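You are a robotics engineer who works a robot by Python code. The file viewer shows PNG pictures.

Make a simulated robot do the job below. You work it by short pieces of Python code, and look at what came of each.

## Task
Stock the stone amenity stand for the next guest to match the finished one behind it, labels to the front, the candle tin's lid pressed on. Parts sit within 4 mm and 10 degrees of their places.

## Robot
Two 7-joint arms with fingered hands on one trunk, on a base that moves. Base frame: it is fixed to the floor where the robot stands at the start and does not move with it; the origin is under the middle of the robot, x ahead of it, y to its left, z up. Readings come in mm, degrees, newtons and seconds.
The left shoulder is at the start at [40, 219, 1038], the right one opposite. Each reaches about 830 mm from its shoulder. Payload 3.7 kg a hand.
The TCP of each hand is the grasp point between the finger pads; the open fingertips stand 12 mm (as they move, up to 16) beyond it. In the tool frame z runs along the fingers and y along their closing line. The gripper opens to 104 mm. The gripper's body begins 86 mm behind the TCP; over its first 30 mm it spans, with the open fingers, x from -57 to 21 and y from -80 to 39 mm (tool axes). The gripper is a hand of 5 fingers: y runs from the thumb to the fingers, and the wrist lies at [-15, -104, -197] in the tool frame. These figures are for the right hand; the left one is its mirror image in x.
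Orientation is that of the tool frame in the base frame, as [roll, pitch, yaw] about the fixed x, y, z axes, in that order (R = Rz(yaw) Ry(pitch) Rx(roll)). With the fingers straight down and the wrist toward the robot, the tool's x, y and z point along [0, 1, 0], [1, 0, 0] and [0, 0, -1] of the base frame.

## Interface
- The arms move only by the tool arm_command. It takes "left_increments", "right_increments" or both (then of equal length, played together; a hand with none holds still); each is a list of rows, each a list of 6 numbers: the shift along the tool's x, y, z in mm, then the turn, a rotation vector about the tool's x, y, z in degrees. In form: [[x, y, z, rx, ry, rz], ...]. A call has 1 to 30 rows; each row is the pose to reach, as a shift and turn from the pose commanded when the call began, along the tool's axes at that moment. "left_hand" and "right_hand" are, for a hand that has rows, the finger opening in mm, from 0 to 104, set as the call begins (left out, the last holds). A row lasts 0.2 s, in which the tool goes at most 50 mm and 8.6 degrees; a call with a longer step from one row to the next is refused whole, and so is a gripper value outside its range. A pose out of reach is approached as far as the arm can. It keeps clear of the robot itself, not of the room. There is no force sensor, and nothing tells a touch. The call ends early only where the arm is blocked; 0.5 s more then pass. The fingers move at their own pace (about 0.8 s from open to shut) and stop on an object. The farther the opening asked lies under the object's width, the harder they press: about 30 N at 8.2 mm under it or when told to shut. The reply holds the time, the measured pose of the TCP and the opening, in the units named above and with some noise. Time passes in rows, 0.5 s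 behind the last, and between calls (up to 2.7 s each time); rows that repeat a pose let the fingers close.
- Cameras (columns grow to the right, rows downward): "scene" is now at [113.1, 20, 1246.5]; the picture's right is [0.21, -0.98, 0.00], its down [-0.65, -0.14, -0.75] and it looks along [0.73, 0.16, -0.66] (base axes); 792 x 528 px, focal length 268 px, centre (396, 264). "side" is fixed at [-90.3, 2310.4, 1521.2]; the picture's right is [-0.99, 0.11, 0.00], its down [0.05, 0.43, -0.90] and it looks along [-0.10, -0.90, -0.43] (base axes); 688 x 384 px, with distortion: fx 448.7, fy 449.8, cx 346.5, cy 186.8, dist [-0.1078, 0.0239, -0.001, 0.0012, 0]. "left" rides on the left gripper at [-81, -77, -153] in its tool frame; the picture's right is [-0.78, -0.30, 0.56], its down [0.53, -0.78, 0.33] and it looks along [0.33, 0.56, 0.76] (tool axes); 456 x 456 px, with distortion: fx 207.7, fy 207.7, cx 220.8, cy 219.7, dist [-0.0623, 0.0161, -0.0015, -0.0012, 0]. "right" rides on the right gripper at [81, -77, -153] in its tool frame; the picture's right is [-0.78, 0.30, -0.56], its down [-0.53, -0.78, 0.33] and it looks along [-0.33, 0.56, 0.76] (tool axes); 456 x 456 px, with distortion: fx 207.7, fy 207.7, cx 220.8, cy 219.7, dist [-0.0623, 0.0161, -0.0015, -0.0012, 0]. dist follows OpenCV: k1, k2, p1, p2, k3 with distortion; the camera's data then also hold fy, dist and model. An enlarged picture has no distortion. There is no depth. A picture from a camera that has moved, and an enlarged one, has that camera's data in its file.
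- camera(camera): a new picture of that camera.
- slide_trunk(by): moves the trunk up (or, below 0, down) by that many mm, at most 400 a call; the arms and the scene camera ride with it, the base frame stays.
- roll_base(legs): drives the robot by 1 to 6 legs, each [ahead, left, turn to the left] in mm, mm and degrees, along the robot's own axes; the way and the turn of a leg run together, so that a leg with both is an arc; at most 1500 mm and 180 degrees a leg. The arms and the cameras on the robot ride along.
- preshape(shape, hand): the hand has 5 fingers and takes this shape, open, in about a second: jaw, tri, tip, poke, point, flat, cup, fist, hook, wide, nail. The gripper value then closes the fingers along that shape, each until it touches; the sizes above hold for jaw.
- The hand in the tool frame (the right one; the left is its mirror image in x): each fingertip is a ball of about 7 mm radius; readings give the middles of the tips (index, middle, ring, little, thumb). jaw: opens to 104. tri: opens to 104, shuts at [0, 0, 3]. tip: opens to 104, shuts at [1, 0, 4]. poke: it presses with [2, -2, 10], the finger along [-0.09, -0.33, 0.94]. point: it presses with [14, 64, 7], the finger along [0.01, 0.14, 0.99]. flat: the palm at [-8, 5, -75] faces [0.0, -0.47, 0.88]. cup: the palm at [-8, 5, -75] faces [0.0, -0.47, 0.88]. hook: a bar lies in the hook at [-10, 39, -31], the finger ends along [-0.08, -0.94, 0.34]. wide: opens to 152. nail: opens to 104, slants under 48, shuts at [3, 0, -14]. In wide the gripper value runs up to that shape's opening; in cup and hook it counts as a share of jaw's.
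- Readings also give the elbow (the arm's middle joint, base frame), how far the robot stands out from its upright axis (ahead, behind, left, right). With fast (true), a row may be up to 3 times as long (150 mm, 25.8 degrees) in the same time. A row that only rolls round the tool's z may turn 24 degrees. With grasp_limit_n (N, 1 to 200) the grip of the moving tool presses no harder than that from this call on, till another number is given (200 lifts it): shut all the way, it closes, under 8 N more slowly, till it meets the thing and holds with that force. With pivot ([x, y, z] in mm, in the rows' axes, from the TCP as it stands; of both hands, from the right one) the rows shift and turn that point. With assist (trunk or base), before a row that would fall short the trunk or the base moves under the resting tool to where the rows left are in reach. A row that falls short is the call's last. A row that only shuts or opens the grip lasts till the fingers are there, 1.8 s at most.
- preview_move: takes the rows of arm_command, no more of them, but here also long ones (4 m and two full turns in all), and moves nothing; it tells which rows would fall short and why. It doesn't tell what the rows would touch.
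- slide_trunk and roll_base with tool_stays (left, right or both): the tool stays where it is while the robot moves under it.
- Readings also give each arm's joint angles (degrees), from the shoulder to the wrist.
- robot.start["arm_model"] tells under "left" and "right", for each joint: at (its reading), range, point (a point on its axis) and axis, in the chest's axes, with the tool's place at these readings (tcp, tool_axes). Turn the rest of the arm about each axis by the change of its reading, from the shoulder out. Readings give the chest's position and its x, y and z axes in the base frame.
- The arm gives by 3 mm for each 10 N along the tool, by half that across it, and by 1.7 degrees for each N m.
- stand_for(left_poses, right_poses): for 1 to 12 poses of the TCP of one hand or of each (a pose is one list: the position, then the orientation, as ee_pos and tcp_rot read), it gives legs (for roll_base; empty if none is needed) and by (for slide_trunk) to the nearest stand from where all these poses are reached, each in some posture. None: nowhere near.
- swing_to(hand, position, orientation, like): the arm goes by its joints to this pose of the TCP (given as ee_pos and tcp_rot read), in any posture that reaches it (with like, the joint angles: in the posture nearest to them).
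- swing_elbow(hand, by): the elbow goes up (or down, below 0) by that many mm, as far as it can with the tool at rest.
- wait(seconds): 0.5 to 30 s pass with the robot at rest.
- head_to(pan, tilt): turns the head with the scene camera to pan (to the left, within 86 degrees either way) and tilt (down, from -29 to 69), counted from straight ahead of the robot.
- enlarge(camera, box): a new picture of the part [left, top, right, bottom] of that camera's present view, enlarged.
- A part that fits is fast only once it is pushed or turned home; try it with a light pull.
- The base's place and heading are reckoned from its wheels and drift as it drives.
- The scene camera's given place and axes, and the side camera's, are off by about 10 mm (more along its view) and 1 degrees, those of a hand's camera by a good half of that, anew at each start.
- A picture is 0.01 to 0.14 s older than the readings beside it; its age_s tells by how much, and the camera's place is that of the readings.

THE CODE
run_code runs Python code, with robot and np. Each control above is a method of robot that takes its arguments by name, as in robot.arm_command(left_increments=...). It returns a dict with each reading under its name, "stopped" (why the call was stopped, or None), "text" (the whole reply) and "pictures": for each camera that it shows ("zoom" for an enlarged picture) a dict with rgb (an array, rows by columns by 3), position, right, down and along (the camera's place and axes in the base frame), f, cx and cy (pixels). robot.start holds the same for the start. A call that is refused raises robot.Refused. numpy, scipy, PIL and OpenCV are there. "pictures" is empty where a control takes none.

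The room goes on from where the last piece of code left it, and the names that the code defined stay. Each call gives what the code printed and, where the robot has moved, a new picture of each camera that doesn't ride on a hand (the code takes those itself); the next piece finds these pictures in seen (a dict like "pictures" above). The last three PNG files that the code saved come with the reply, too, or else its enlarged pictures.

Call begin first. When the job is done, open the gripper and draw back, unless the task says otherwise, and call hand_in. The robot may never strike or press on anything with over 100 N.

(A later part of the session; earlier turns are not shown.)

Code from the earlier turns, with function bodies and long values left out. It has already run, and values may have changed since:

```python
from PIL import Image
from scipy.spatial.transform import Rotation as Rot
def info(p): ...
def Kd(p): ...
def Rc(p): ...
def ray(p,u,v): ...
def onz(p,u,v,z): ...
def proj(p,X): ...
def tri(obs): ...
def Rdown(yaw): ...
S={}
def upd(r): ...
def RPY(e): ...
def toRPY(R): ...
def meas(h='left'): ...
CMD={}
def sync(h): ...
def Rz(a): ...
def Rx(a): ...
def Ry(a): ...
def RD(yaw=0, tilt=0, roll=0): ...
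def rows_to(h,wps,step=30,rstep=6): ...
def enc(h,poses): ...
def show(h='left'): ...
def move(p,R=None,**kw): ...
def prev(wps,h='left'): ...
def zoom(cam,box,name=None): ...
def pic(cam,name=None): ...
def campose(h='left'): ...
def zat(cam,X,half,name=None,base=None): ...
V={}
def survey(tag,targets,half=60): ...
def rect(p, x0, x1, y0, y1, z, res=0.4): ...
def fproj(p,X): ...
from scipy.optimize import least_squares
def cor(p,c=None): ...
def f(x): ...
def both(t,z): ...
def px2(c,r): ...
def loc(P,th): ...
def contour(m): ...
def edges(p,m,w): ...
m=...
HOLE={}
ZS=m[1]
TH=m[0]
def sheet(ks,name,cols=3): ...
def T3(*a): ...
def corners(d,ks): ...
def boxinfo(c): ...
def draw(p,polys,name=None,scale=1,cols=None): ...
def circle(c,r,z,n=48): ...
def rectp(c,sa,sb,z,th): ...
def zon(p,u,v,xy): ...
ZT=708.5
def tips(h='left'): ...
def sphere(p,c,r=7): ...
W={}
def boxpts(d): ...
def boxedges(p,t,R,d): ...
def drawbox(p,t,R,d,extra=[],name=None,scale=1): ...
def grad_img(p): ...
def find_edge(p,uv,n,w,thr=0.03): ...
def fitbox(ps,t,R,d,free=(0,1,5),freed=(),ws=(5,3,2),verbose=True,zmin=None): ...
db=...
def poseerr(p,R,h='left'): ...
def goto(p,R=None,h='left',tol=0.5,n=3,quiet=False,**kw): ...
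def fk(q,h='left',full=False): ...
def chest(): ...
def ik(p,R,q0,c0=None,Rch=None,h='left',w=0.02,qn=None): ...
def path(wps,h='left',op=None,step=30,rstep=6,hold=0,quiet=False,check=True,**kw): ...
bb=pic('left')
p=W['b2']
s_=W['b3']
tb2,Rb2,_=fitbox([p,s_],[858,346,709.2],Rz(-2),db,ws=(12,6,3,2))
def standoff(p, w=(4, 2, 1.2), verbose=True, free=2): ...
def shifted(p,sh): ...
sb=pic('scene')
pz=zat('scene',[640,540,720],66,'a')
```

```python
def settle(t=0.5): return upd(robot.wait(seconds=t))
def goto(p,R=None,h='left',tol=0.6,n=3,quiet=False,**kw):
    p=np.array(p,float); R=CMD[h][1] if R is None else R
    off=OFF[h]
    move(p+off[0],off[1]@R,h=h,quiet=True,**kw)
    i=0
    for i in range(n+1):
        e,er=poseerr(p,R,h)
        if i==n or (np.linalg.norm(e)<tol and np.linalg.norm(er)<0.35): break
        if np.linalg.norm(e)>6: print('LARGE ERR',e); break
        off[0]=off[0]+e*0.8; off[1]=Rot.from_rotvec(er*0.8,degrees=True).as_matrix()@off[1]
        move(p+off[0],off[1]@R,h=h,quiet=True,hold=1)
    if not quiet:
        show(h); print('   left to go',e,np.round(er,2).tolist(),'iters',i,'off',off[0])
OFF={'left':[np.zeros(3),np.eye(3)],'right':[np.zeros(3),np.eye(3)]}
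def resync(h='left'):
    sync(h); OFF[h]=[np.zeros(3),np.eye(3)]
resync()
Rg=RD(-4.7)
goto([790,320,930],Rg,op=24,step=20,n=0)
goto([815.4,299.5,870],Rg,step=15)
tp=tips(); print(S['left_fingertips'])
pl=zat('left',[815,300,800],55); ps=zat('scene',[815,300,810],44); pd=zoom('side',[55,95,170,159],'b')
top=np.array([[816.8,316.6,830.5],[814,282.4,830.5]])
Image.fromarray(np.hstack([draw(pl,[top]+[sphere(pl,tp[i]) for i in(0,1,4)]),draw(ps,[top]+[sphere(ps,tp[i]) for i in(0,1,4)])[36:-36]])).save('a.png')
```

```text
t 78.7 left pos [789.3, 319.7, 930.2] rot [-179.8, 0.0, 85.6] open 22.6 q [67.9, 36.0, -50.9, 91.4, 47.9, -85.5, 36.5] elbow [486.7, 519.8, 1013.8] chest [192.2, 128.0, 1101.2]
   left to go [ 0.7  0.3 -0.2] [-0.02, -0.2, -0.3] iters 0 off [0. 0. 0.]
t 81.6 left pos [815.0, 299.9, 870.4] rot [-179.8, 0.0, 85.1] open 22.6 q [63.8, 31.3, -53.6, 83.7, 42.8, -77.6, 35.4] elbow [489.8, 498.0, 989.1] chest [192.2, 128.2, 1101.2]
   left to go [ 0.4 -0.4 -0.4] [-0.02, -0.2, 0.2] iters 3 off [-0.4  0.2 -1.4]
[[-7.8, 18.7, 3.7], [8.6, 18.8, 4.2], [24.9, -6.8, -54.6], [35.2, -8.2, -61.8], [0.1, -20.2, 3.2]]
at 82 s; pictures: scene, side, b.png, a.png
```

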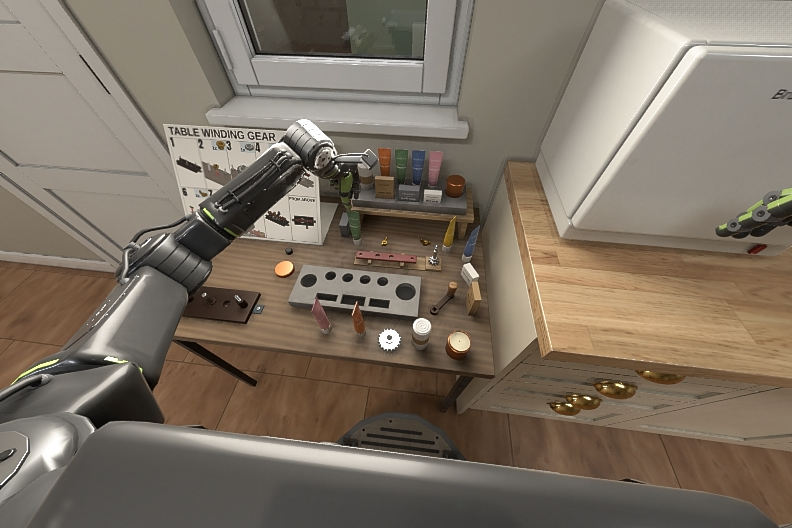

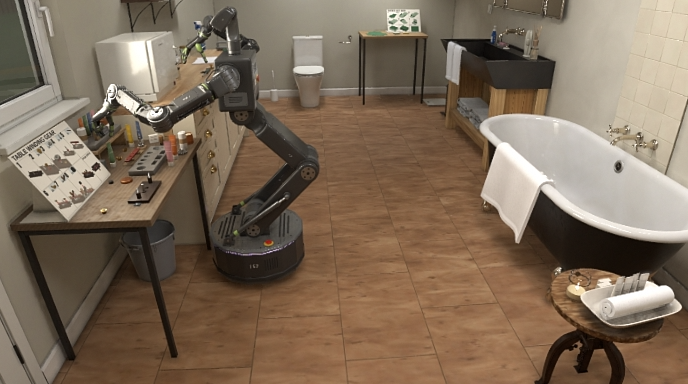

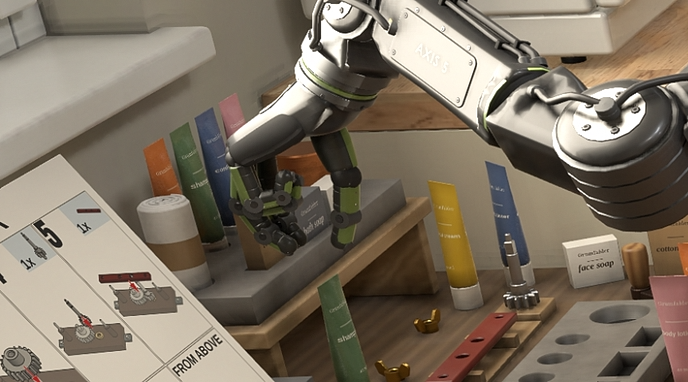

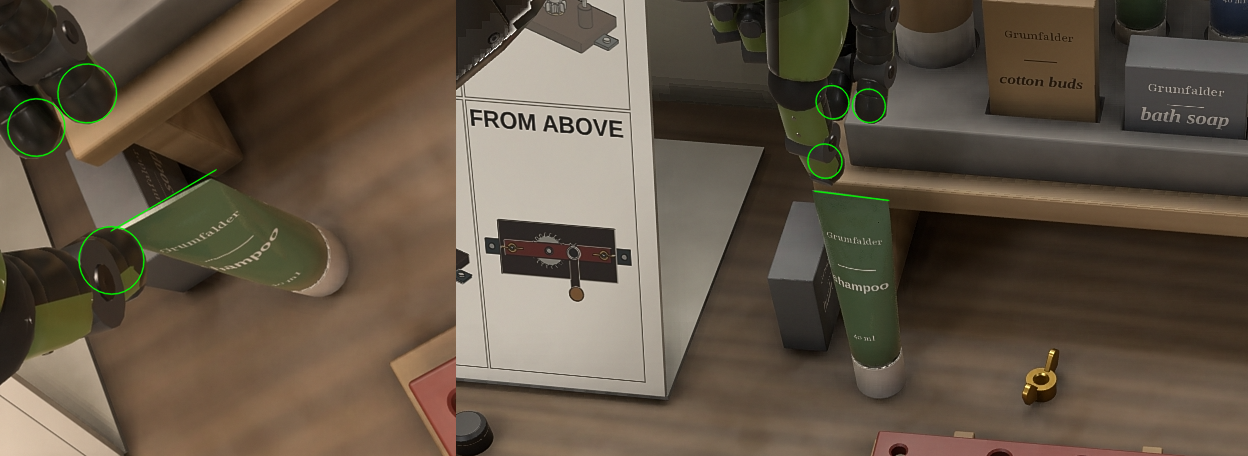

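```python
from scipy.spatial import ConvexHull
def ring(a,b,z,n=36):
    t=np.linspace(0,2*np.pi,n,endpoint=False); return np.c_[a*np.cos(t),b*np.sin(t),np.full(n,z)]
# a model gives a list of parts: (points, kind, zrange for used outline)
def tube_model(d):
    rc,hc,H,wt,rb,b1,b2,b3=d
    cap=np.vstack([ring(rc,rc,0.7),ring(rc-.6,rc-.6,0),ring(rc,rc,hc)])
    body=np.vstack([ring(rb+(wt-rb)*t,b,hc+(H-hc)*t) for t,b in((0,rb),(.25,b1),(.5,b2),(.75,b3),(1,.6))])
    return [(cap,'sil',(-1,hc-1)),(body,'sil',(hc+4,H+1)),(ring(rc-.2,rc-.2,hc),'front',None)]
def cyl_model(d):
    r,H=d[:2]; return [(np.vstack([ring(r,r,0),ring(r,r,H)]),'sil',(-1,H+1))]
def outline(p,parts,t,R):
    q=cor(p); segs=[]
    for k,(P,kind,zr) in enumerate(parts):
        Pw=P@R.T+t; uv=fproj(q,Pw)
        if kind=='sil':
            hv=ConvexHull(uv).vertices
            segs+=[(k,i,j,zr) for i,j in zip(hv,np.roll(hv,-1))]
        else:
            c=Pw.mean(0)
            for i in range(len(P)):
                j=(i+1)%len(P); mid=(Pw[i]+Pw[j])/2; n=(mid-c)/np.linalg.norm(mid-c); v=q['position']-mid
                if kind=='all' or n@v/np.linalg.norm(v)>0.1: segs.append((k,i,j,None))
    return segs
def drawmodel(p,model,t,R,d,extra=[],name=None,scale=1):
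    parts=model(d); L=[parts[k][0][[i,j]]@R.T+t for k,i,j,zr in outline(p,parts,t,R)]
    return draw(p,L+list(extra),name,scale,cols=[(0,255,0)]*len(L)+[(255,0,255)]*len(extra))
def fitmodel(ps,model,t,R,d,free=(0,1,5),freed=(),ws=(6,3,2),verbose=True,zmin=None,prior=3):
    t=np.array(t,float); d=np.array(d,float); free=list(free); freed=list(freed)
    for w in ws:
        parts=model(d); offs=np.cumsum([0]+[len(x[0]) for x in parts]); G=[]
        for p in ps:
            q=cor(p); ob=[]
            for k,i,j,zr in outline(p,parts,t,R):
                Pl=parts[k][0][[i,j]]; P=Pl@R.T+t; L=np.linalg.norm(P[0]-P[1]); ab=fproj(q,P); n=(ab[1]-ab[0])[::-1]*[1,-1]
                if np.linalg.norm(n)<1.0: continue
                n/=np.linalg.norm(n); ns=max(1,int(L/2.5))
                for a_ in (np.arange(ns)+.5)/ns:
                    zl=Pl[0,2]+(Pl[1,2]-Pl[0,2])*a_; X=P[0]+(P[1]-P[0])*a_
                    if zr and not zr[0]<=zl<=zr[1]: continue
                    if zmin is not None and X[2]<zmin: continue
                    e_=find_edge(p,fproj(q,X)[0],n,w)
                    if e_ is not None: ob.append((offs[k]+i,offs[k]+j,a_,n,e_,np.linalg.norm(X-q['position'])/q['f']))
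            if ob: G.append((q,)+tuple(np.array([o_[k] for o_ in ob]) for k in range(6)))
        def unp(x):
            v=np.zeros(6); v[free]=x[:len(free)]; dd=d.copy(); dd[freed]+=x[len(free):]
            return t+v[:3],Rot.from_rotvec(v[3:],degrees=True).as_matrix()@R,dd
        def f(x):
            tt,RR,dd=unp(x); P=np.vstack([a[0] for a in model(dd)])@RR.T+tt
            return np.r_[np.concatenate([((fproj(q,P[i]+(P[j]-P[i])*a_[:,None])-e_)*n).sum(1)*s_/0.25 for q,i,j,a_,n,e_,s_ in G]),x/prior]
        so=least_squares(f,np.zeros(len(free)+len(freed)),loss='cauchy'); t,R,d=unp(so.x)
    if verbose: print('fit t',t,'rpy',toRPY(R),'d',d,'n',len(so.fun),'med',np.round(np.median(np.abs(so.fun))*.25,2))
    return t,R,d
dT=np.array([12.7,17,121.5,17.3,12,11,8.5,5.])
Rt=Rz(85.3)
# pink and orange in the scene view give the shape
tP,RP,dT=fitmodel([pl,ps,W['b2'],W['g1']],tube_model,[815,299.5,709],Rt,dT,free=(0,1,2,5),freed=(0,1,2,3,4,5,6,7))
for p in(pl,ps,W['b2'],W['g1']): fitmodel([p],tube_model,tP,RP,dT)
Image.fromarray(np.hstack([drawmodel(pl,tube_model,tP,RP,dT),drawmodel(W['g1'],tube_model,tP,RP,dT),drawmodel(ps,tube_model,tP,RP,dT)[36:-36,200:600]])).save('a.png')
```

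```text
fit t [813.1 299.5 711.4] rpy [ 0.   0.  83.7] d [ 12.5  22.8 121.1  17.9  12.   11.5   8.5   5. ] n 466 med 0.2
fit t [813.4 301.5 711.4] rpy [ 0.   0.  81.8] d [ 12.5  22.8 121.1  17.9  12.   11.5   8.5   5. ] n 139 med 0.19
fit t [813.2 299.5 711.4] rpy [ 0.   0.  82.5] d [ 12.5  22.8 121.1  17.9  12.   11.5   8.5   5. ] n 141 med 0.12
fit t [812.9 299.5 711.4] rpy [ 0.   0.  84.3] d [ 12.5  22.8 121.1  17.9  12.   11.5   8.5   5. ] n 142 med 0.11
fit t [814.4 300.7 711.4] rpy [ 0.   0.  85.1] d [ 12.5  22.8 121.1  17.9  12.   11.5   8.5   5. ] n 141 med 0.13
at 82 s; pictures: a.png
```

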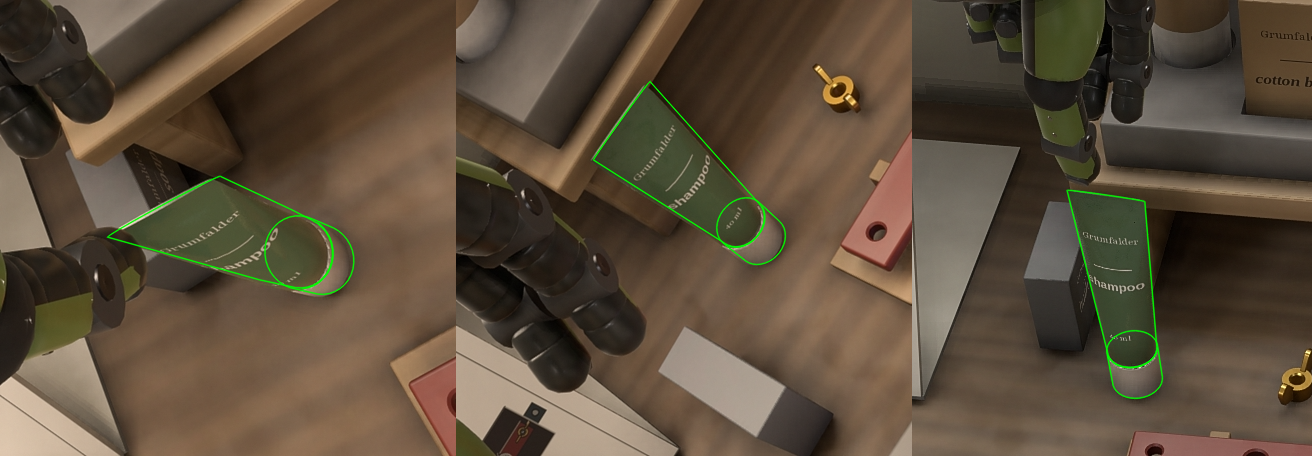

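```python
s5=V['s_5']
pk=[onz(cor(s5),250,84,830.5),onz(cor(s5),215,179,830.5)]; og=[onz(cor(s5),515,110,830.5),onz(cor(s5),481,206,830.5)]; print(pk,og)
def init2(a,b): return np.r_[(a[:2]+b[:2])/2,709],Rz(np.degrees(np.arctan2(*(a-b)[1::-1])))
vs=[V[k] for k in['s_5','v1','v2','v3','v4','v5','v6','v8','v9']]
for k in V:
    if 'cam' not in V[k]: V[k]['cam']='left'
dT0=np.array([12.6,21,121.5,17.5,12,11.5,8.5,5.])
tO,RO,dO=fitmodel(vs,tube_model,*init2(*og),dT0,free=(0,1,2,5),freed=(0,1,2,3,4,5,6,7),ws=(3,2,1.5))
tK,RK,dK=fitmodel(vs,tube_model,*init2(*pk),dT0,free=(0,1,2,5),freed=(0,1,2,3,4,5,6,7),ws=(3,2,1.5))
dT=(dO+dK)/2
tO,RO,_=fitmodel([s5],tube_model,np.r_[tO[:2],709],RO,dT); tK,RK,_=fitmodel([s5],tube_model,np.r_[tK[:2],709],RK,dT)
for p in(pl,ps,W['b2'],W['g1']): fitmodel([p],tube_model,[815,300,709],RP,dT)
Image.fromarray(np.hstack([drawmodel(s5,tube_model,tO,RO,dT)[:456],drawmodel(V['v5'],tube_model,tO,RO,dT)])).save('a.png')
```

```text
[array([551.4, 322.5, 830.5]), array([516.6, 322.8, 830.5])] [array([549.9, 237.7, 830.5]), array([515.3, 241.1, 830.5])]
fit t [532.7 239.5 708.8] rpy [ 0.   0.  -5.7] d [ 12.6  16.3 121.7  17.6  11.6  11.8   8.5   5. ] n 1209 med 0.7
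fit t [534.5 322.6 712.9] rpy [ 0.   0.  -3.2] d [ 12.9  17.3 115.6  17.9  12.2  10.6   7.7   5.9] n 1089 med 0.6
fit t [532.6 239.5 709. ] rpy [ 0.   0.  -5.7] d [ 12.7  16.8 118.7  17.8  11.9  11.2   8.1   5.5] n 126 med 0.17
fit t [534.3 323.1 709. ] rpy [ 0.   0.  -0.4] d [ 12.7  16.8 118.7  17.8  11.9  11.2   8.1   5.5] n 127 med 0.21
fit t [815.7 303.2 709. ] rpy [ 0.   0.  83.9] d [ 12.7  16.8 118.7  17.8  11.9  11.2   8.1   5.5] n 137 med 0.25
fit t [815.5 300.2 709. ] rpy [ 0.   0.  83.8] d [ 12.7  16.8 118.7  17.8  11.9  11.2   8.1   5.5] n 115 med 0.14
fit t [814.6 298.7 709. ] rpy [ 0.   0.  83.2] d [ 12.7  16.8 118.7  17.8  11.9  11.2   8.1   5.5] n 137 med 0.21
fit t [816.3 300.5 709. ] rpy [ 0.  0. 76.] d [ 12.7  16.8 118.7  17.8  11.9  11.2   8.1   5.5] n 120 med 0.2
at 82 s; pictures: a.png
```

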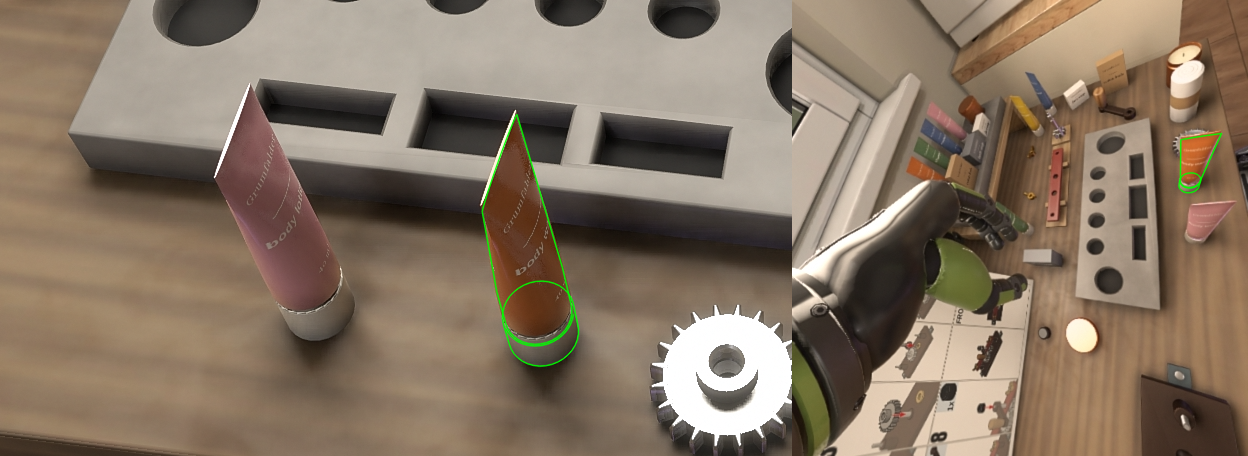

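```python
tO,RO,dO=fitmodel([s5],tube_model,tO,RO,dT0,free=(0,1,5),freed=(0,1,2,3,4,5,6,7),ws=(4,2,1.5))
tK,RK,dK=fitmodel([s5],tube_model,tK,RK,dT0,free=(0,1,5),freed=(0,1,2,3,4,5,6,7),ws=(4,2,1.5))
dT=(dO+dK)/2
for p in(pl,ps,W['b2'],W['g1']): fitmodel([p],tube_model,[815,300,709],RP,dT)
```

```text
fit t [532.3 239.2 709. ] rpy [ 0.   0.  -6.1] d [ 12.4  23.3 123.1  16.8  12.5  11.3   8.5   5. ] n 152 med 0.08
fit t [534.  322.8 709. ] rpy [ 0.   0.  -0.8] d [ 12.5  21.  122.4  17.2  12.6  11.5   8.5   5. ] n 150 med 0.08
fit t [814.1 302.2 709. ] rpy [ 0.   0.  84.2] d [ 12.5  22.1 122.7  17.   12.5  11.4   8.5   5. ] n 134 med 0.14
fit t [815.6 300.1 709. ] rpy [ 0.   0.  90.2] d [ 12.5  22.1 122.7  17.   12.5  11.4   8.5   5. ] n 140 med 0.19
fit t [814.1 299.1 709. ] rpy [ 0.   0.  76.9] d [ 12.5  22.1 122.7  17.   12.5  11.4   8.5   5. ] n 135 med 0.33
fit t [815.6 300.5 709. ] rpy [ 0.   0.  83.9] d [ 12.5  22.1 122.7  17.   12.5  11.4   8.5   5. ] n 143 med 0.36
at 82 s; pictures: none, as the robot has not moved
```

```python
dT=np.array([12.5,22,122.5,17.1,12.4,11.4,8.5,5.])
Rg=RD(-5.5)
goto([814.8,300.5,845],Rg,step=8)
goto([814.8,300.5,817],Rg,step=6,n=1)
tp=tips()
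pl=zat('left',[815,300,800],55); ps=zat('scene',[815,300,790],44); pd=zoom('side',[55,95,170,159],'b')
tG,RG=np.array([814.8,300.5,709]),Rz(84.5)
Image.fromarray(np.hstack([drawmodel(pl,tube_model,tG,RG,dT),drawmodel(ps,tube_model,tG,RG,dT)[36:-36]])).save('a.png')
```

```text
t 84.7 left pos [814.5, 301.7, 846.2] rot [179.9, 0.1, 84.6] open 22.6 q [60.9, 31.7, -53.9, 83.6, 41.4, -74.2, 35.4] elbow [483.2, 501.1, 973.7] chest [192.2, 128.1, 1101.2]
   left to go [ 0.3 -1.2 -1.2] [0.11, 0.09, -0.1] iters 3 off [-0.4  0.8 -1.5]
t 86.8 left pos [815.3, 301.2, 817.5] rot [179.9, -0.3, 84.6] open 22.6 q [58.5, 31.0, -54.7, 81.9, 39.4, -71.3, 35.3] elbow [475.1, 495.7, 965.5] chest [192.2, 128.2, 1101.2]
   left to go [-0.5 -0.7 -0.5] [-0.29, 0.13, -0.1] iters 1 off [-0.1  1.3 -0.2]
at 87 s; pictures: scene, side, b.png, a.png
```

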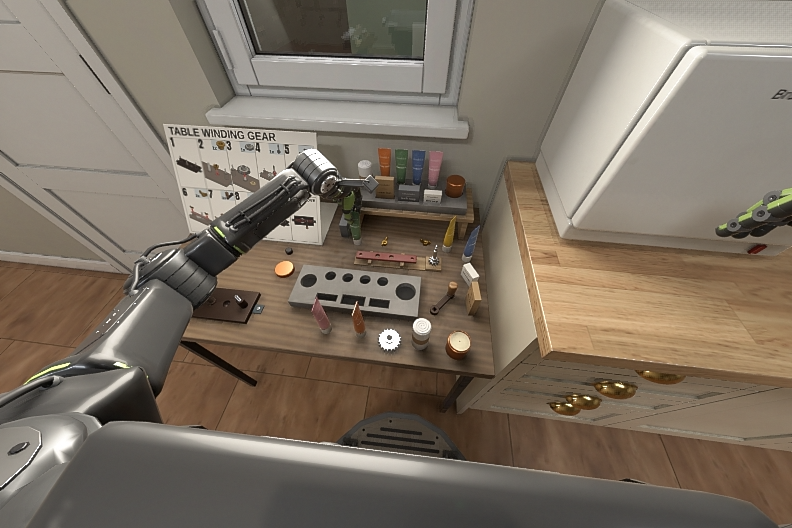

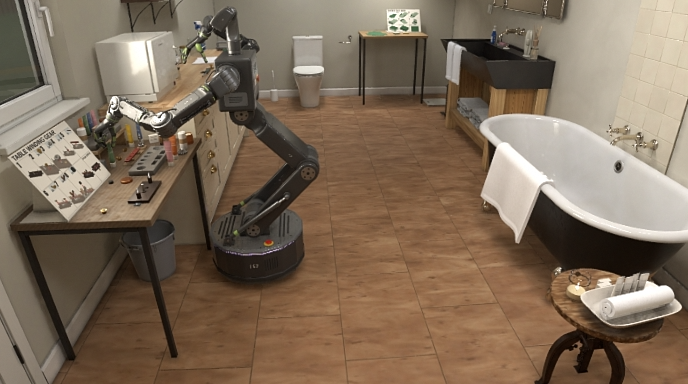

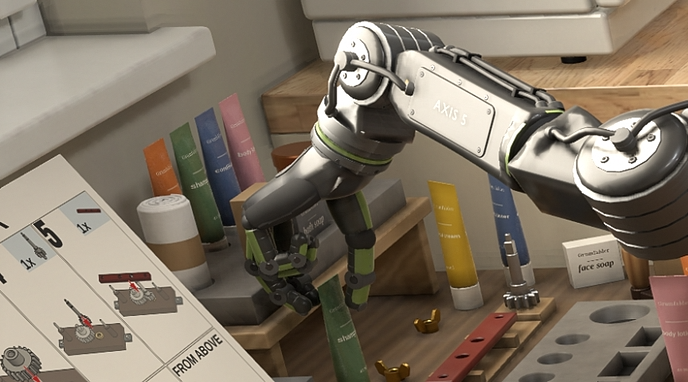

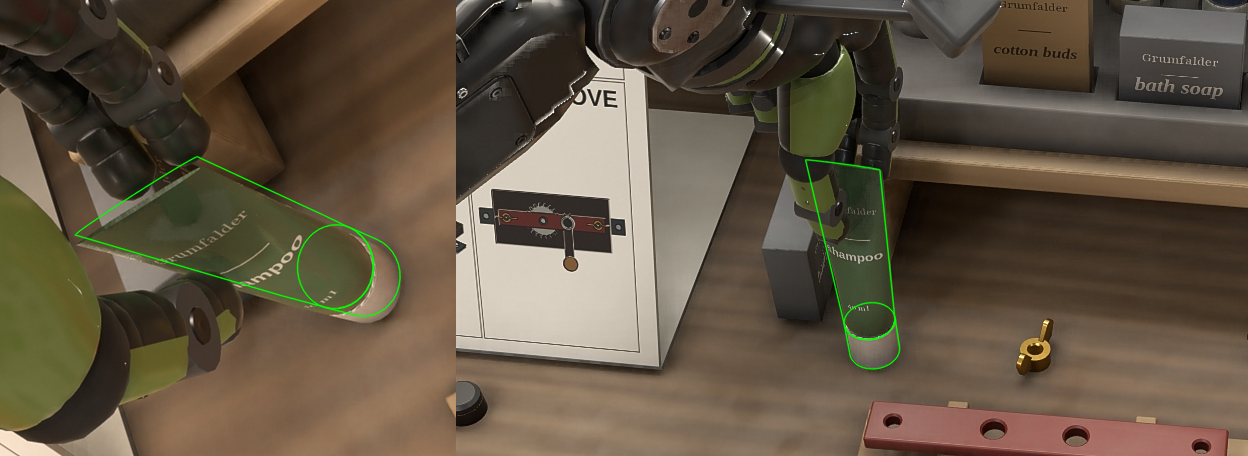

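```python
def nudge(d,h='left',**kw):
    kw.setdefault('quiet',True); return move(CMD[h][0]+np.array(d,float),CMD[h][1],h=h,**kw)
def grip(op,n=None,hold=4,h='left'):
    kw={} if n is None else {'grasp_limit_n':n}
    r=path([CMD[h]],h=h,op=op,hold=hold,quiet=True,**kw); print('opening',S[h+'_opening'],'tips',S[h+'_fingertips'][:2],S[h+'_fingertips'][4],'pos',S[h+'_ee_pos'])
nudge([-1.2,0,0])
grip(12,8,hold=2)
grip(0,8,hold=6)
pa=zat('left',[815,300,790],60)
nudge([0,0,25],step=6,quiet=False)
pl=zat('left',[815,300,815],60); ps=zat('scene',[815,300,790],44); pd=zoom('side',[55,95,170,159],'b')
Image.fromarray(np.hstack([pa['rgb'],pl['rgb'],ps['rgb'][36:-36,200:650]])).save('a.png')
```

```text
opening 12.1 tips [[-7.6, 12.8, 4.3], [8.5, 12.8, 3.8]] [0.2, -14.2, 2.1] pos [812.9, 301.3, 818.1]
opening 4.0 tips [[-9.1, 9.5, 4.6], [8.9, 8.3, 3.8]] [1.0, -9.7, 2.7] pos [812.9, 301.2, 818.1]
t 91.6 left pos [813.7, 299.6, 842.7] rot [179.8, -0.4, 84.6] open 4.4 q [61.5, 31.9, -55.4, 83.4, 41.6, -73.8, 35.9] elbow [481.1, 498.9, 978.6] chest [192.3, 128.1, 1100.9]
   err [ 0.2 -2.2  0.9] [ 0.1 -0.2  0.3]
at 92 s; pictures: scene, side, b.png, a.png
```

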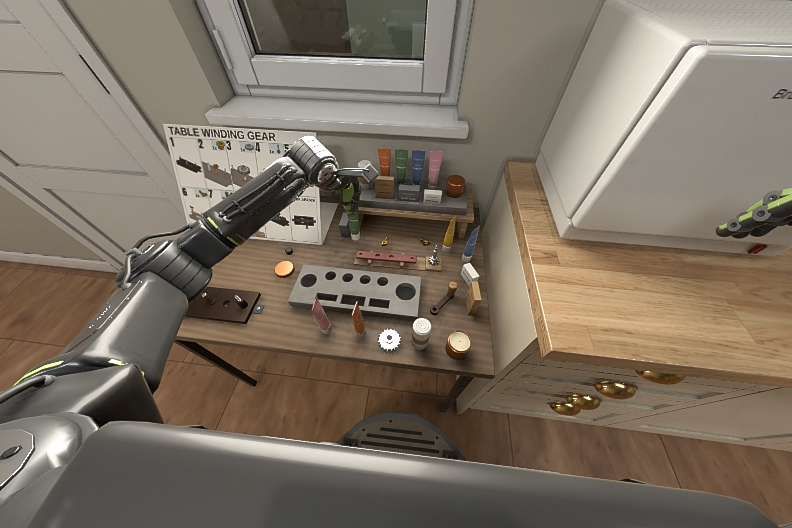

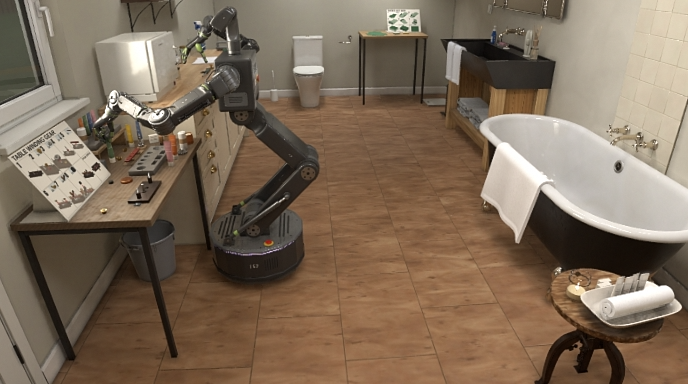

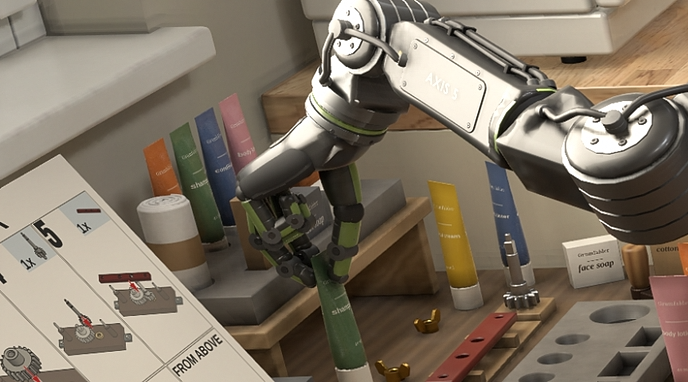

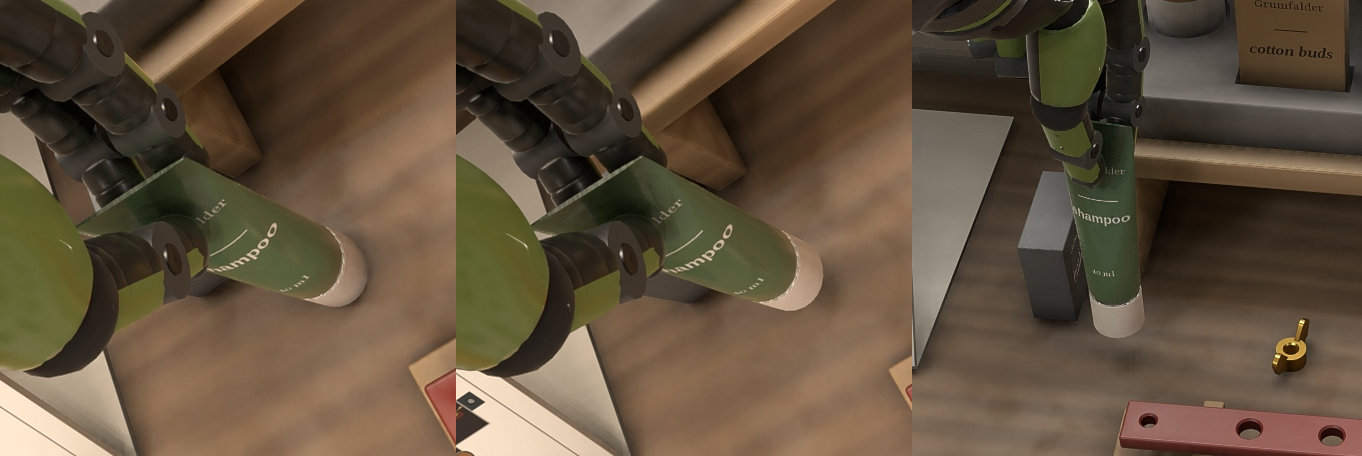

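```python
pT,RT=meas(); 
IH=(RT.T@(np.array([813.5,300,734.])-pT),RT.T@RG)     # tube in hand
def inworld(ih=None):
    ih=ih or IH; p,R=meas(); return p+R@ih[0],R@ih[1]
def inhand(t,R):
    p,Rm=meas(); return Rm.T@(t-p),Rm.T@R
t_,R_,_=fitmodel([pl,ps],tube_model,*inworld(),dT,free=range(6)); IH=inhand(t_,R_); print('in hand',IH[0],toRPY(RD(0)@IH[1]))
resync()
path([([805,300,900],None),([740,330,910],RD(-10)),([690,590,910],RD(-20))],step=20,rstep=4)
goto([690,590,838],RD(-20),step=12,n=1)
pl=zat('left',inworld()[0]+[0,0,60],60); ps=zat('scene',inworld()[0]+[0,0,60],44); 
t_,R_,_=fitmodel([pl,ps],tube_model,*inworld(),dT,free=range(6))
pd=zoom('side',[70,125,185,189],'b')
Image.fromarray(np.hstack([drawmodel(pl,tube_model,t_,R_,dT),drawmodel(ps,tube_model,t_,R_,dT)[36:-36]])).save('a.png')
```

```text
fit t [811.2 302.5 735.1] rpy [ 1.1 -1.6 84.9] d [ 12.5  22.  122.5  17.1  12.4  11.4   8.5   5. ] n 277 med 0.13
in hand [  1.9  -3.1 107.6] [ 1.3 -1.2 90.3]
t 96.8 left pos [691.2, 591.0, 908.2] rot [179.9, 0.2, 70.2] open 3.0 q [47.1, 75.8, -35.8, 87.2, 89.0, -65.7, -15.1] elbow [309.6, 652.0, 1051.9] chest [190.9, 130.3, 1099.4]
   err [ 1.2  1.  -1.8] [-0.2 -0.   0.2]
t 98.9 left pos [691.0, 590.4, 837.6] rot [180.0, 0.3, 69.6] open 3.0 q [38.3, 75.1, -37.7, 86.3, 89.2, -55.2, -18.0] elbow [302.9, 652.0, 1037.5] chest [190.9, 130.3, 1099.4]
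   left to go [-1.  -0.4  0.4] [0.28, -0.1, 0.4] iters 1 off [ 0.4 -0.7  2.2]
fit t [688.5 590.3 729.9] rpy [ 0.6  0.5 66.7] d [ 12.5  22.  122.5  17.1  12.4  11.4   8.5   5. ] n 262 med 0.17
at 99 s; pictures: scene, side, b.png, a.png
```

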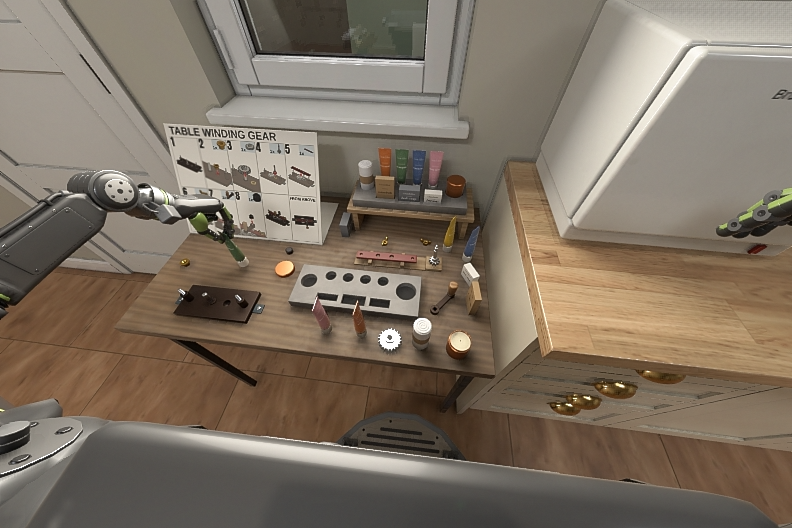

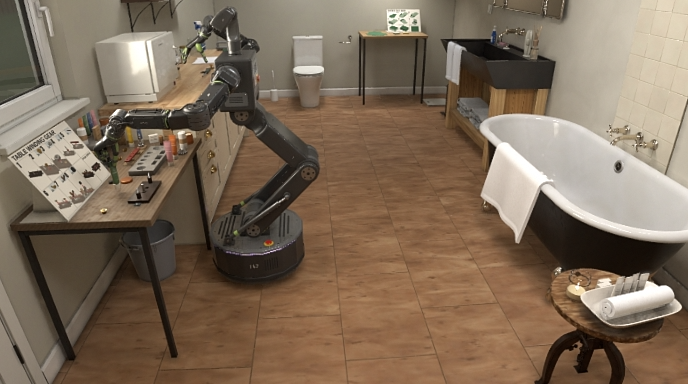

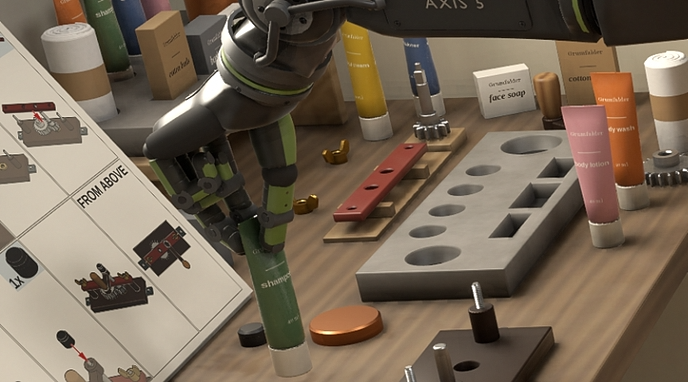

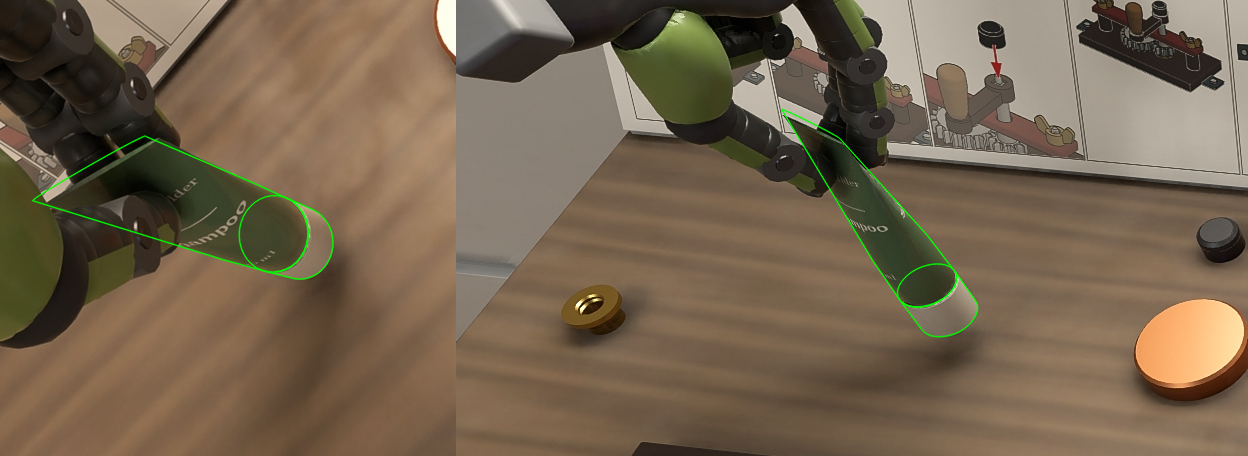

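```python
for dz in(-3,-6,-9):
    t2,R2_,_=fitmodel([pl,ps],tube_model,t_+[0,0,dz],R_,dT,free=range(6),ws=(10,5,3,2),prior=10)
Image.fromarray(np.hstack([drawmodel(pl,tube_model,t2,R2_,dT),drawmodel(ps,tube_model,t2,R2_,dT)[36:-36]])).save('a.png')
print(S['left_fingertips'])
```

```text
fit t [689.6 591.1 727.7] rpy [-0.2 -0.7 67.3] d [ 12.5  22.  122.5  17.1  12.4  11.4   8.5   5. ] n 279 med 0.18
fit t [689.6 591.1 727.7] rpy [-0.2 -0.8 67. ] d [ 12.5  22.  122.5  17.1  12.4  11.4   8.5   5. ] n 278 med 0.17
fit t [689.7 591.3 727.6] rpy [-0.2 -0.9 66.8] d [ 12.5  22.  122.5  17.1  12.4  11.4   8.5   5. ] n 275 med 0.17
[[-9.0, 8.0, 3.7], [9.2, 8.6, 3.6], [24.7, -3.4, -66.1], [36.9, -4.3, -71.1], [1.0, -9.7, 2.7]]
at 99 s; pictures: a.png
```

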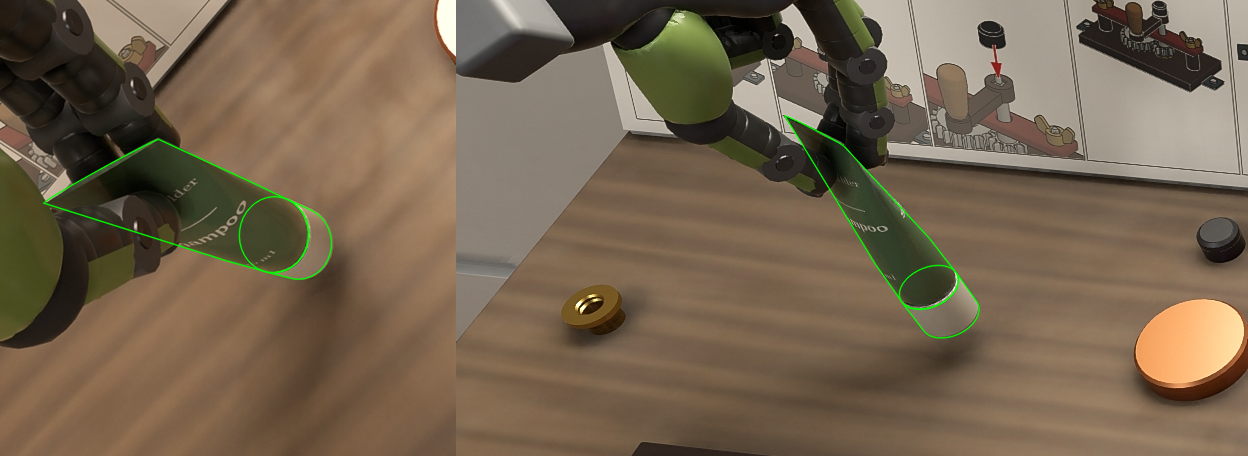

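```python
nudge([0,0,-14],step=5); nudge([0,0,-5.3],step=2,quiet=False)
pl=zat('left',t2+[0,0,45],60); ps=zat('scene',t2+[0,0,45],44)
t3,R3_,_=fitmodel([pl,ps],tube_model,t2+[0,0,-19],R2_,dT,free=range(6),ws=(10,5,3,2),prior=10)
if t3[2]<710.5:
    grip(10,hold=3); grip(24,hold=3)
    nudge([0,0,40],step=8); nudge([0,0,40],step=20,quiet=False)
    ps=zat('scene',t2+[0,0,45],44)
    tG,RG,_=fitmodel([ps],tube_model,np.r_[t3[:2],709],Rz(toRPY(R3_)[2]),dT)
Image.fromarray(np.hstack([pl['rgb'],ps['rgb'][36:-36]])).save('a.png')
```

```text
t 100.8 left pos [691.2, 590.6, 820.6] rot [180.0, 0.3, 69.6] open 3.0 q [36.6, 74.1, -38.2, 85.2, 88.9, -53.0, -18.9] elbow [303.1, 649.7, 1027.9] chest [190.9, 130.3, 1099.4]
   err [ 0.8  1.3 -0.3] [-0.5  0.1 -0.2]
fit t [690.5 589.9 709.3] rpy [-0.5 -0.7 68.1] d [ 12.5  22.  122.5  17.1  12.4  11.4   8.5   5. ] n 275 med 0.23
opening 9.6 tips [[-8.8, 11.8, 4.1], [9.5, 12.4, 3.4]] [0.3, -12.4, 2.9] pos [691.1, 590.6, 820.8]
opening 22.4 tips [[-9.0, 19.4, 4.3], [8.0, 19.5, 3.3]] [0.4, -19.7, 2.6] pos [691.1, 590.5, 820.8]
t 106.1 left pos [689.4, 591.4, 901.1] rot [180.0, 0.3, 69.6] open 22.4 q [45.0, 75.5, -34.7, 87.3, 88.9, -64.8, -15.7] elbow [308.8, 653.4, 1046.6] chest [190.8, 130.1, 1099.4]
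   err [-1.   2.1  0.2] [-0.5  0.1 -0.2]
fit t [689.6 591.5 709. ] rpy [ 0.   0.  62.2] d [ 12.5  22.  122.5  17.1  12.4  11.4   8.5   5. ] n 111 med 0.36
at 106 s; pictures: scene, side, a.png
```

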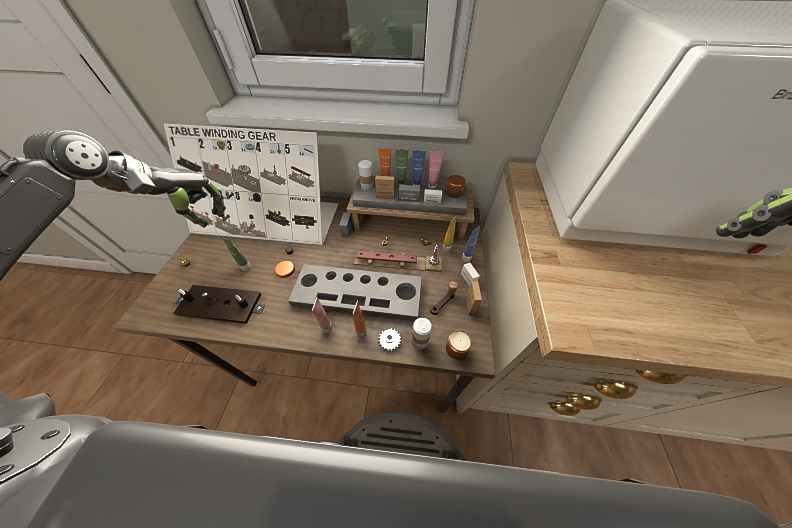

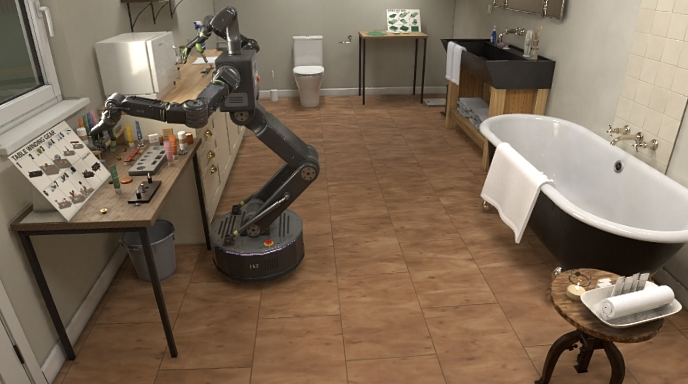

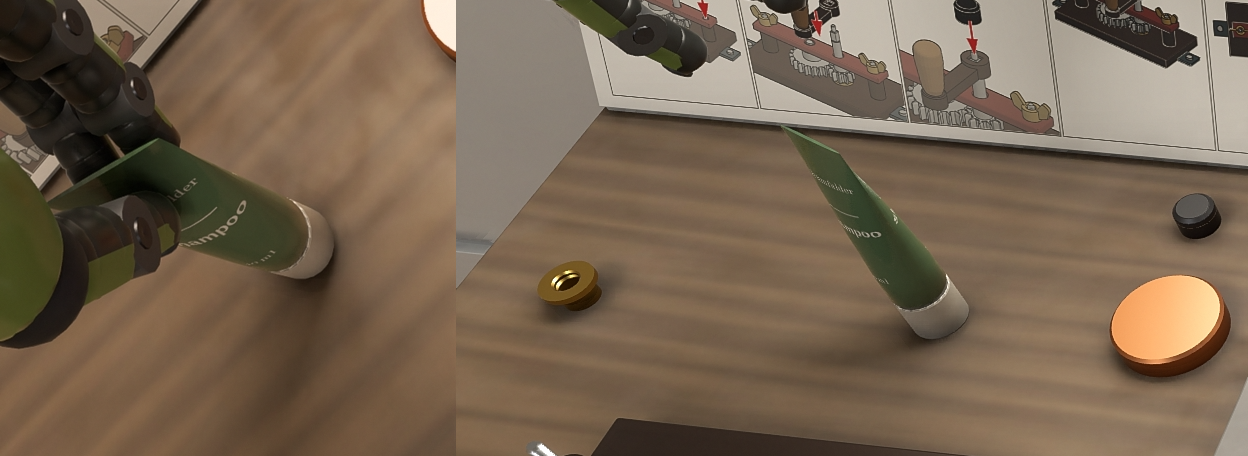

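```python
def chain(pts,rs,n=4):
    out=[]
    for a,b,ra,rb in zip(pts[:-1],pts[1:],rs[:-1],rs[1:]):
        for t in np.linspace(0,1,n): out.append((*(np.array(a)*(1-t)+np.array(b)*t),ra*(1-t)+rb*t))
    return out
def handmodel(op):
    y=op/2+7; H={}
    for n,x,xm in(('index',-9,-10),('middle',9,10)):
        H[n]=chain([(x,y,4),(x,y+18+0.0*op,-12),(x,38+y*.55,-38),(xm,40,-88)],[8,10,10,12])
    H['ring']=chain([(25,-7,-55),(26,10,-38),(27,40,-40),(28,36,-88)],[8,10,10,12])
    H['little']=chain([(36,-8,-62),(39,8,-45),(44,34,-48),(47,30,-88)],[8,10,10,12])
    H['thumb']=chain([(0,-y,3),(0,-y-6,-20),(0,-18-y*.45,-55),(2,-24,-90)],[8,11,13,18])
    H['palm']=sum([chain([(x,35,-92),(x*.6+6,-45,-122)],[16,22]) for x in(-8,16,42)],[])
    H['wrist']=chain([(15,-52,-128),(15,-104,-197)],[42,55])
    H['cam']=chain([(-85,-84,-163),(-20,-70,-150)],[32,10])
    return {k:np.array(v) for k,v in H.items()}
def sd_box(P,c,sz,yaw=0,R=None):
    R=Rz(yaw) if R is None else R
    q=np.abs((P-c)@R)-np.array(sz)/2; return np.linalg.norm(np.maximum(q,0),axis=1)+np.minimum(q.max(1),0)
def sd_cyl(P,c,r,z0,z1):
    q=np.c_[np.linalg.norm(P[:,:2]-c[:2],axis=1)-r,np.abs(P[:,2]-(z0+z1)/2)-(z1-z0)/2]; return np.linalg.norm(np.maximum(q,0),axis=1)+np.minimum(q.max(1),0)
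OB={}
def obox(n,c,sz,yaw,z0): OB[n]=lambda P,c=np.array([c[0],c[1],z0+sz[2]/2]),sz=sz,yaw=yaw: sd_box(P,c,sz,yaw)
def ocyl(n,c,r,z0,z1): OB[n]=lambda P,c=np.array(c,float),r=r,z0=z0,z1=z1: sd_cyl(P,c,r,z0,z1)
def otube(n,c,yaw,z0=709):
    c=np.array(c[:2],float)
    OB[n]=lambda P: np.minimum.reduce([sd_cyl(P,c,13,z0,z0+50),sd_box(P,np.r_[c,z0+65],(30,19,40),yaw),sd_box(P,np.r_[c,z0+100],(34.5,10,46),yaw)])
obox('table',(740,380),(530,860,30),-1.9,679)
obox('stand',HOLE['out'],(115,319,27),TH,709)
obox('riser',(925,152),(140,352,15),-1.9,785); obox('riserleg',(922,310),(120,16,77),-1.9,709)
obox('refstand',(924,154),(115,319,27),-1.9,800); ocyl('reftowel',(931,283),21,800,905); obox('refcot',(888,222),(17,52,80),-1.9,810); obox('refboxes',(885,125),(24,120,50),-1.9,810); obox('reftubes',(950,160),(20,180,124),-1.9,810); ocyl('reftin',(923,30),25,800,875)
OB['poster']=lambda P: sd_box(P,np.array([873,593,838]),(8,380,305),R=Rz(-1.9)@Ry(30))
obox('counter',(720,-385),(540,600,45),-1.9,852); obox('cabinet',(735,-400),(520,600,860),-1.9,0); obox('white',(850,-400),(340,480,400),-1.9,897)
obox('sill',(1010,400),(110,700,35),-1.9,950)
otube('green',(690,591),66); otube('pink',tK,-0.8); otube('orange',tO,-6.1); otube('blue',(788,-16),-25); otube('yellow',(818,38),-25)
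ocyl('towel',(522.7,101.3),21,709,801); ocyl('tin',(514.3,19.3),25,709,765); ocyl('lid',(688,478),26,709,722); ocyl('gear',(521,171),26,709,728)
ocyl('crank',(659,30),10,709,765); ocyl('pinion',(752,77),14,709,790); obox('bar',(755,175),(40,200,25),-2,709); obox('plate',(570,590),(85,220,55),-2,709); ocyl('knob',(752,490),9,709,722)
obox('cot',(627,-19),(52,16,78),3.5,709); obox('face',(710,-21),(47,19,42),27,709); obox('bath',tb2,(55.5,22.6,49.7),-0.9,709)
def clearance(p,R,op,skip=(),q0=None,top=5,verbose=True):
    H={k:np.c_[v[:,:3]@R.T+p,v[:,3]] for k,v in handmodel(op).items()}
    q,e,mg=ik(p,R,S['left_joint angles'] if q0 is None else q0); c0,Rch=chest(); pts=fk(q,full=True)[2]@Rch.T+c0
    H['forearm']=np.array(chain([pts[3],pts[5]],[62,48],8))
    out=sorted((round(float((f(v[:,:3])-v[:,3]).min()),1),k,n) for n,f in OB.items() if n not in skip for k,v in H.items())
    if verbose: print(np.round(p),'q',np.round(q),'ikerr',round(e,1),'margin',round(mg),'|',out[:top])
    return out[0][0],q
for yaw,tilt,roll in[(-91,0,40),(-91,0,45),(-91,0,50),(-91,0,55),(-91,0,60)]:
    print(roll); clearance(np.array([840,342,745.]),RD(yaw,tilt,roll),36,skip=('bath',),q0=[60,30,-58,60,95,-55,-80])
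clearance(np.array([745,355,745.]),RD(-91,0,50),36,skip=('bath',),q0=[60,30,-58,60,95,-55,-80])
```

```text
40
[840. 342. 745.] q [  51.   36.  -53.   63.   95.  -44. -104.] ikerr 0.0 margin 59 | [(5.2, 'middle', 'riserleg'), (10.4, 'little', 'riser'), (15.6, 'ring', 'riser'), (18.0, 'ring', 'riserleg'), (18.9, 'index', 'riserleg')]
45
[840. 342. 745.] q [  47.   38.  -52.   67.   95.  -39. -107.] ikerr 0.0 margin 61 | [(5.4, 'middle', 'riserleg'), (15.5, 'little', 'riser'), (18.2, 'index', 'riserleg'), (18.8, 'index', 'table'), (19.6, 'ring', 'riser')]
50
[840. 342. 745.] q [  44.   38.  -49.   69.   96.  -35. -112.] ikerr 0.0 margin 60 | [(5.8, 'middle', 'riserleg'), (16.8, 'cam', 'stand'), (17.3, 'index', 'riserleg'), (18.5, 'index', 'table'), (20.2, 'thumb', 'poster')]
55
[840. 342. 745.] q [  40.   38.  -46.   71.   96.  -31. -118.] ikerr 0.0 margin 54 | [(1.0, 'cam', 'stand'), (6.2, 'middle', 'riserleg'), (16.5, 'index', 'riserleg'), (18.3, 'index', 'table'), (20.2, 'thumb', 'poster')]
60
[840. 342. 745.] q [  36.   37.  -42.   72.   98.  -29. -125.] ikerr 0.0 margin 47 | [(-14.8, 'cam', 'stand'), (6.7, 'middle', 'riserleg'), (11.9, 'cam', 'table'), (12.0, 'cam', 'lid'), (15.7, 'index', 'riserleg')]
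[745. 355. 745.] q [ 35.  55. -54.  94.  90. -24. -98.] ikerr 0.0 margin 50 | [(11.2, 'cam', 'plate'), (18.5, 'index', 'table'), (19.5, 'index', 'stand'), (21.4, 'cam', 'stand'), (26.0, 'thumb', 'stand')]
at 106 s; pictures: none, as the robot has not moved
```

```python
HELD={'pts':None}
def checkpath(wps,op,skip=(),h='left',step=15,verbose=True):
    poses=rows_to(h,wps,step,6); q=np.array(S['left_joint angles']); worst=(1e9,); mgs=[]
    hm=handmodel(op); c0,Rch=chest()
    if HELD['pts'] is not None: hm['held']=HELD['pts']
    for p,R in poses:
        q,e,mg=ik(p,R,q); mgs.append(mg if e<1 else -1); pts=fk(q,full=True)[2]@Rch.T+c0
        H={k:np.c_[v[:,:3]@R.T+p,v[:,3]] for k,v in hm.items()}; H['forearm']=np.array(chain([pts[3],pts[5]],[62,48],8))
        o=min((round(float((f(v[:,:3])-v[:,3]).min()),1),k,n) for n,f in OB.items() if n not in skip for k,v in H.items() if not(k=='held' and n in('table','stand')))
        if o<worst: worst=o+(np.round(p),)
    if verbose: print('clearance',worst,'joint margin',round(min(mgs)))
    return worst[0],min(mgs)
_old=checkpath
def travel(wps,op,skip=(),need=8,step=20,rstep=4,setop=True,**kw):
    c,mg=checkpath(wps,op,skip)
    if c<need or mg<6: raise RuntimeError('not clear: not moved')
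    off=OFF['left']
    return path([(np.array(p,float)+off[0],None if R is None else off[1]@R) for p,R in wps],op=op if setop else None,step=step,rstep=rstep,**kw)
def checkpath(wps,op,skip=(),h='left',step=15,verbose=True):
    poses=rows_to(h,wps,step,6); q=np.array(S['left_joint angles']); worst=(1e9,); mgs=[]
    hm=handmodel(op); c0,Rch=chest()
    if HELD['pts'] is not None: hm['held']=HELD['pts']
    for p,R in poses:
        q,e,mg=ik(p,R,q); mgs.append(mg if e<1 else -1); pts=fk(q,full=True)[2]@Rch.T+c0
        H={k:np.c_[v[:,:3]@R.T+p,v[:,3]] for k,v in hm.items()}; H['forearm']=np.array(chain([pts[3],pts[5]],[62,48],8))
        o=min((round(float((f(v[:,:3])-v[:,3]).min()),1),k,n) for n,f in OB.items() if n not in skip for k,v in H.items() if not(k=='held' and n in('table','stand')))
        if o[0]<worst[0]: worst=o+(np.round(p),)
    if verbose: print('clearance',worst,'joint margin',round(min(mgs)))
    return worst[0],min(mgs)
Rg=RD(-91,0,42); resync()
travel([([700,430,910],RD(-55)),([740,345,880],Rg),([798,342,795],Rg)],34)
settle()
pl=zat('left',[850,342,740],45); ps=zat('scene',[840,342,750],44)
fitbox([pl],tb2,Rb2,db); fitbox([ps],tb2,Rb2,db)
Image.fromarray(np.hstack([drawbox(pl,tb2,Rb2,db),drawbox(ps,tb2,Rb2,db)[36:-36]])).save('a.png')
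```

```text
clearance (39.5, 'thumb', 'bath', array([798., 342., 795.])) joint margin 36
t 112.9 left pos [799.8, 341.9, 795.6] rot [-179.8, -41.9, -1.4] open 32.8 q [43.7, 43.8, -43.6, 83.3, 84.4, -47.8, -90.4] elbow [407.8, 556.9, 936.6] chest [191.4, 128.6, 1099.0]
   err [ 1.8 -0.1  0.6] [ 0.1  0.1 -0.3]
box t [860.4 341.7 709.2] rpy [ 0.   0.  -0.2] d [55.5 22.6 49.7] n 112 med 0.07
box t [859.6 342.3 709.2] rpy [ 0.   0.  -0.4] d [55.5 22.6 49.7] n 89 med 0.14
at 113 s; pictures: scene, side, a.png
```

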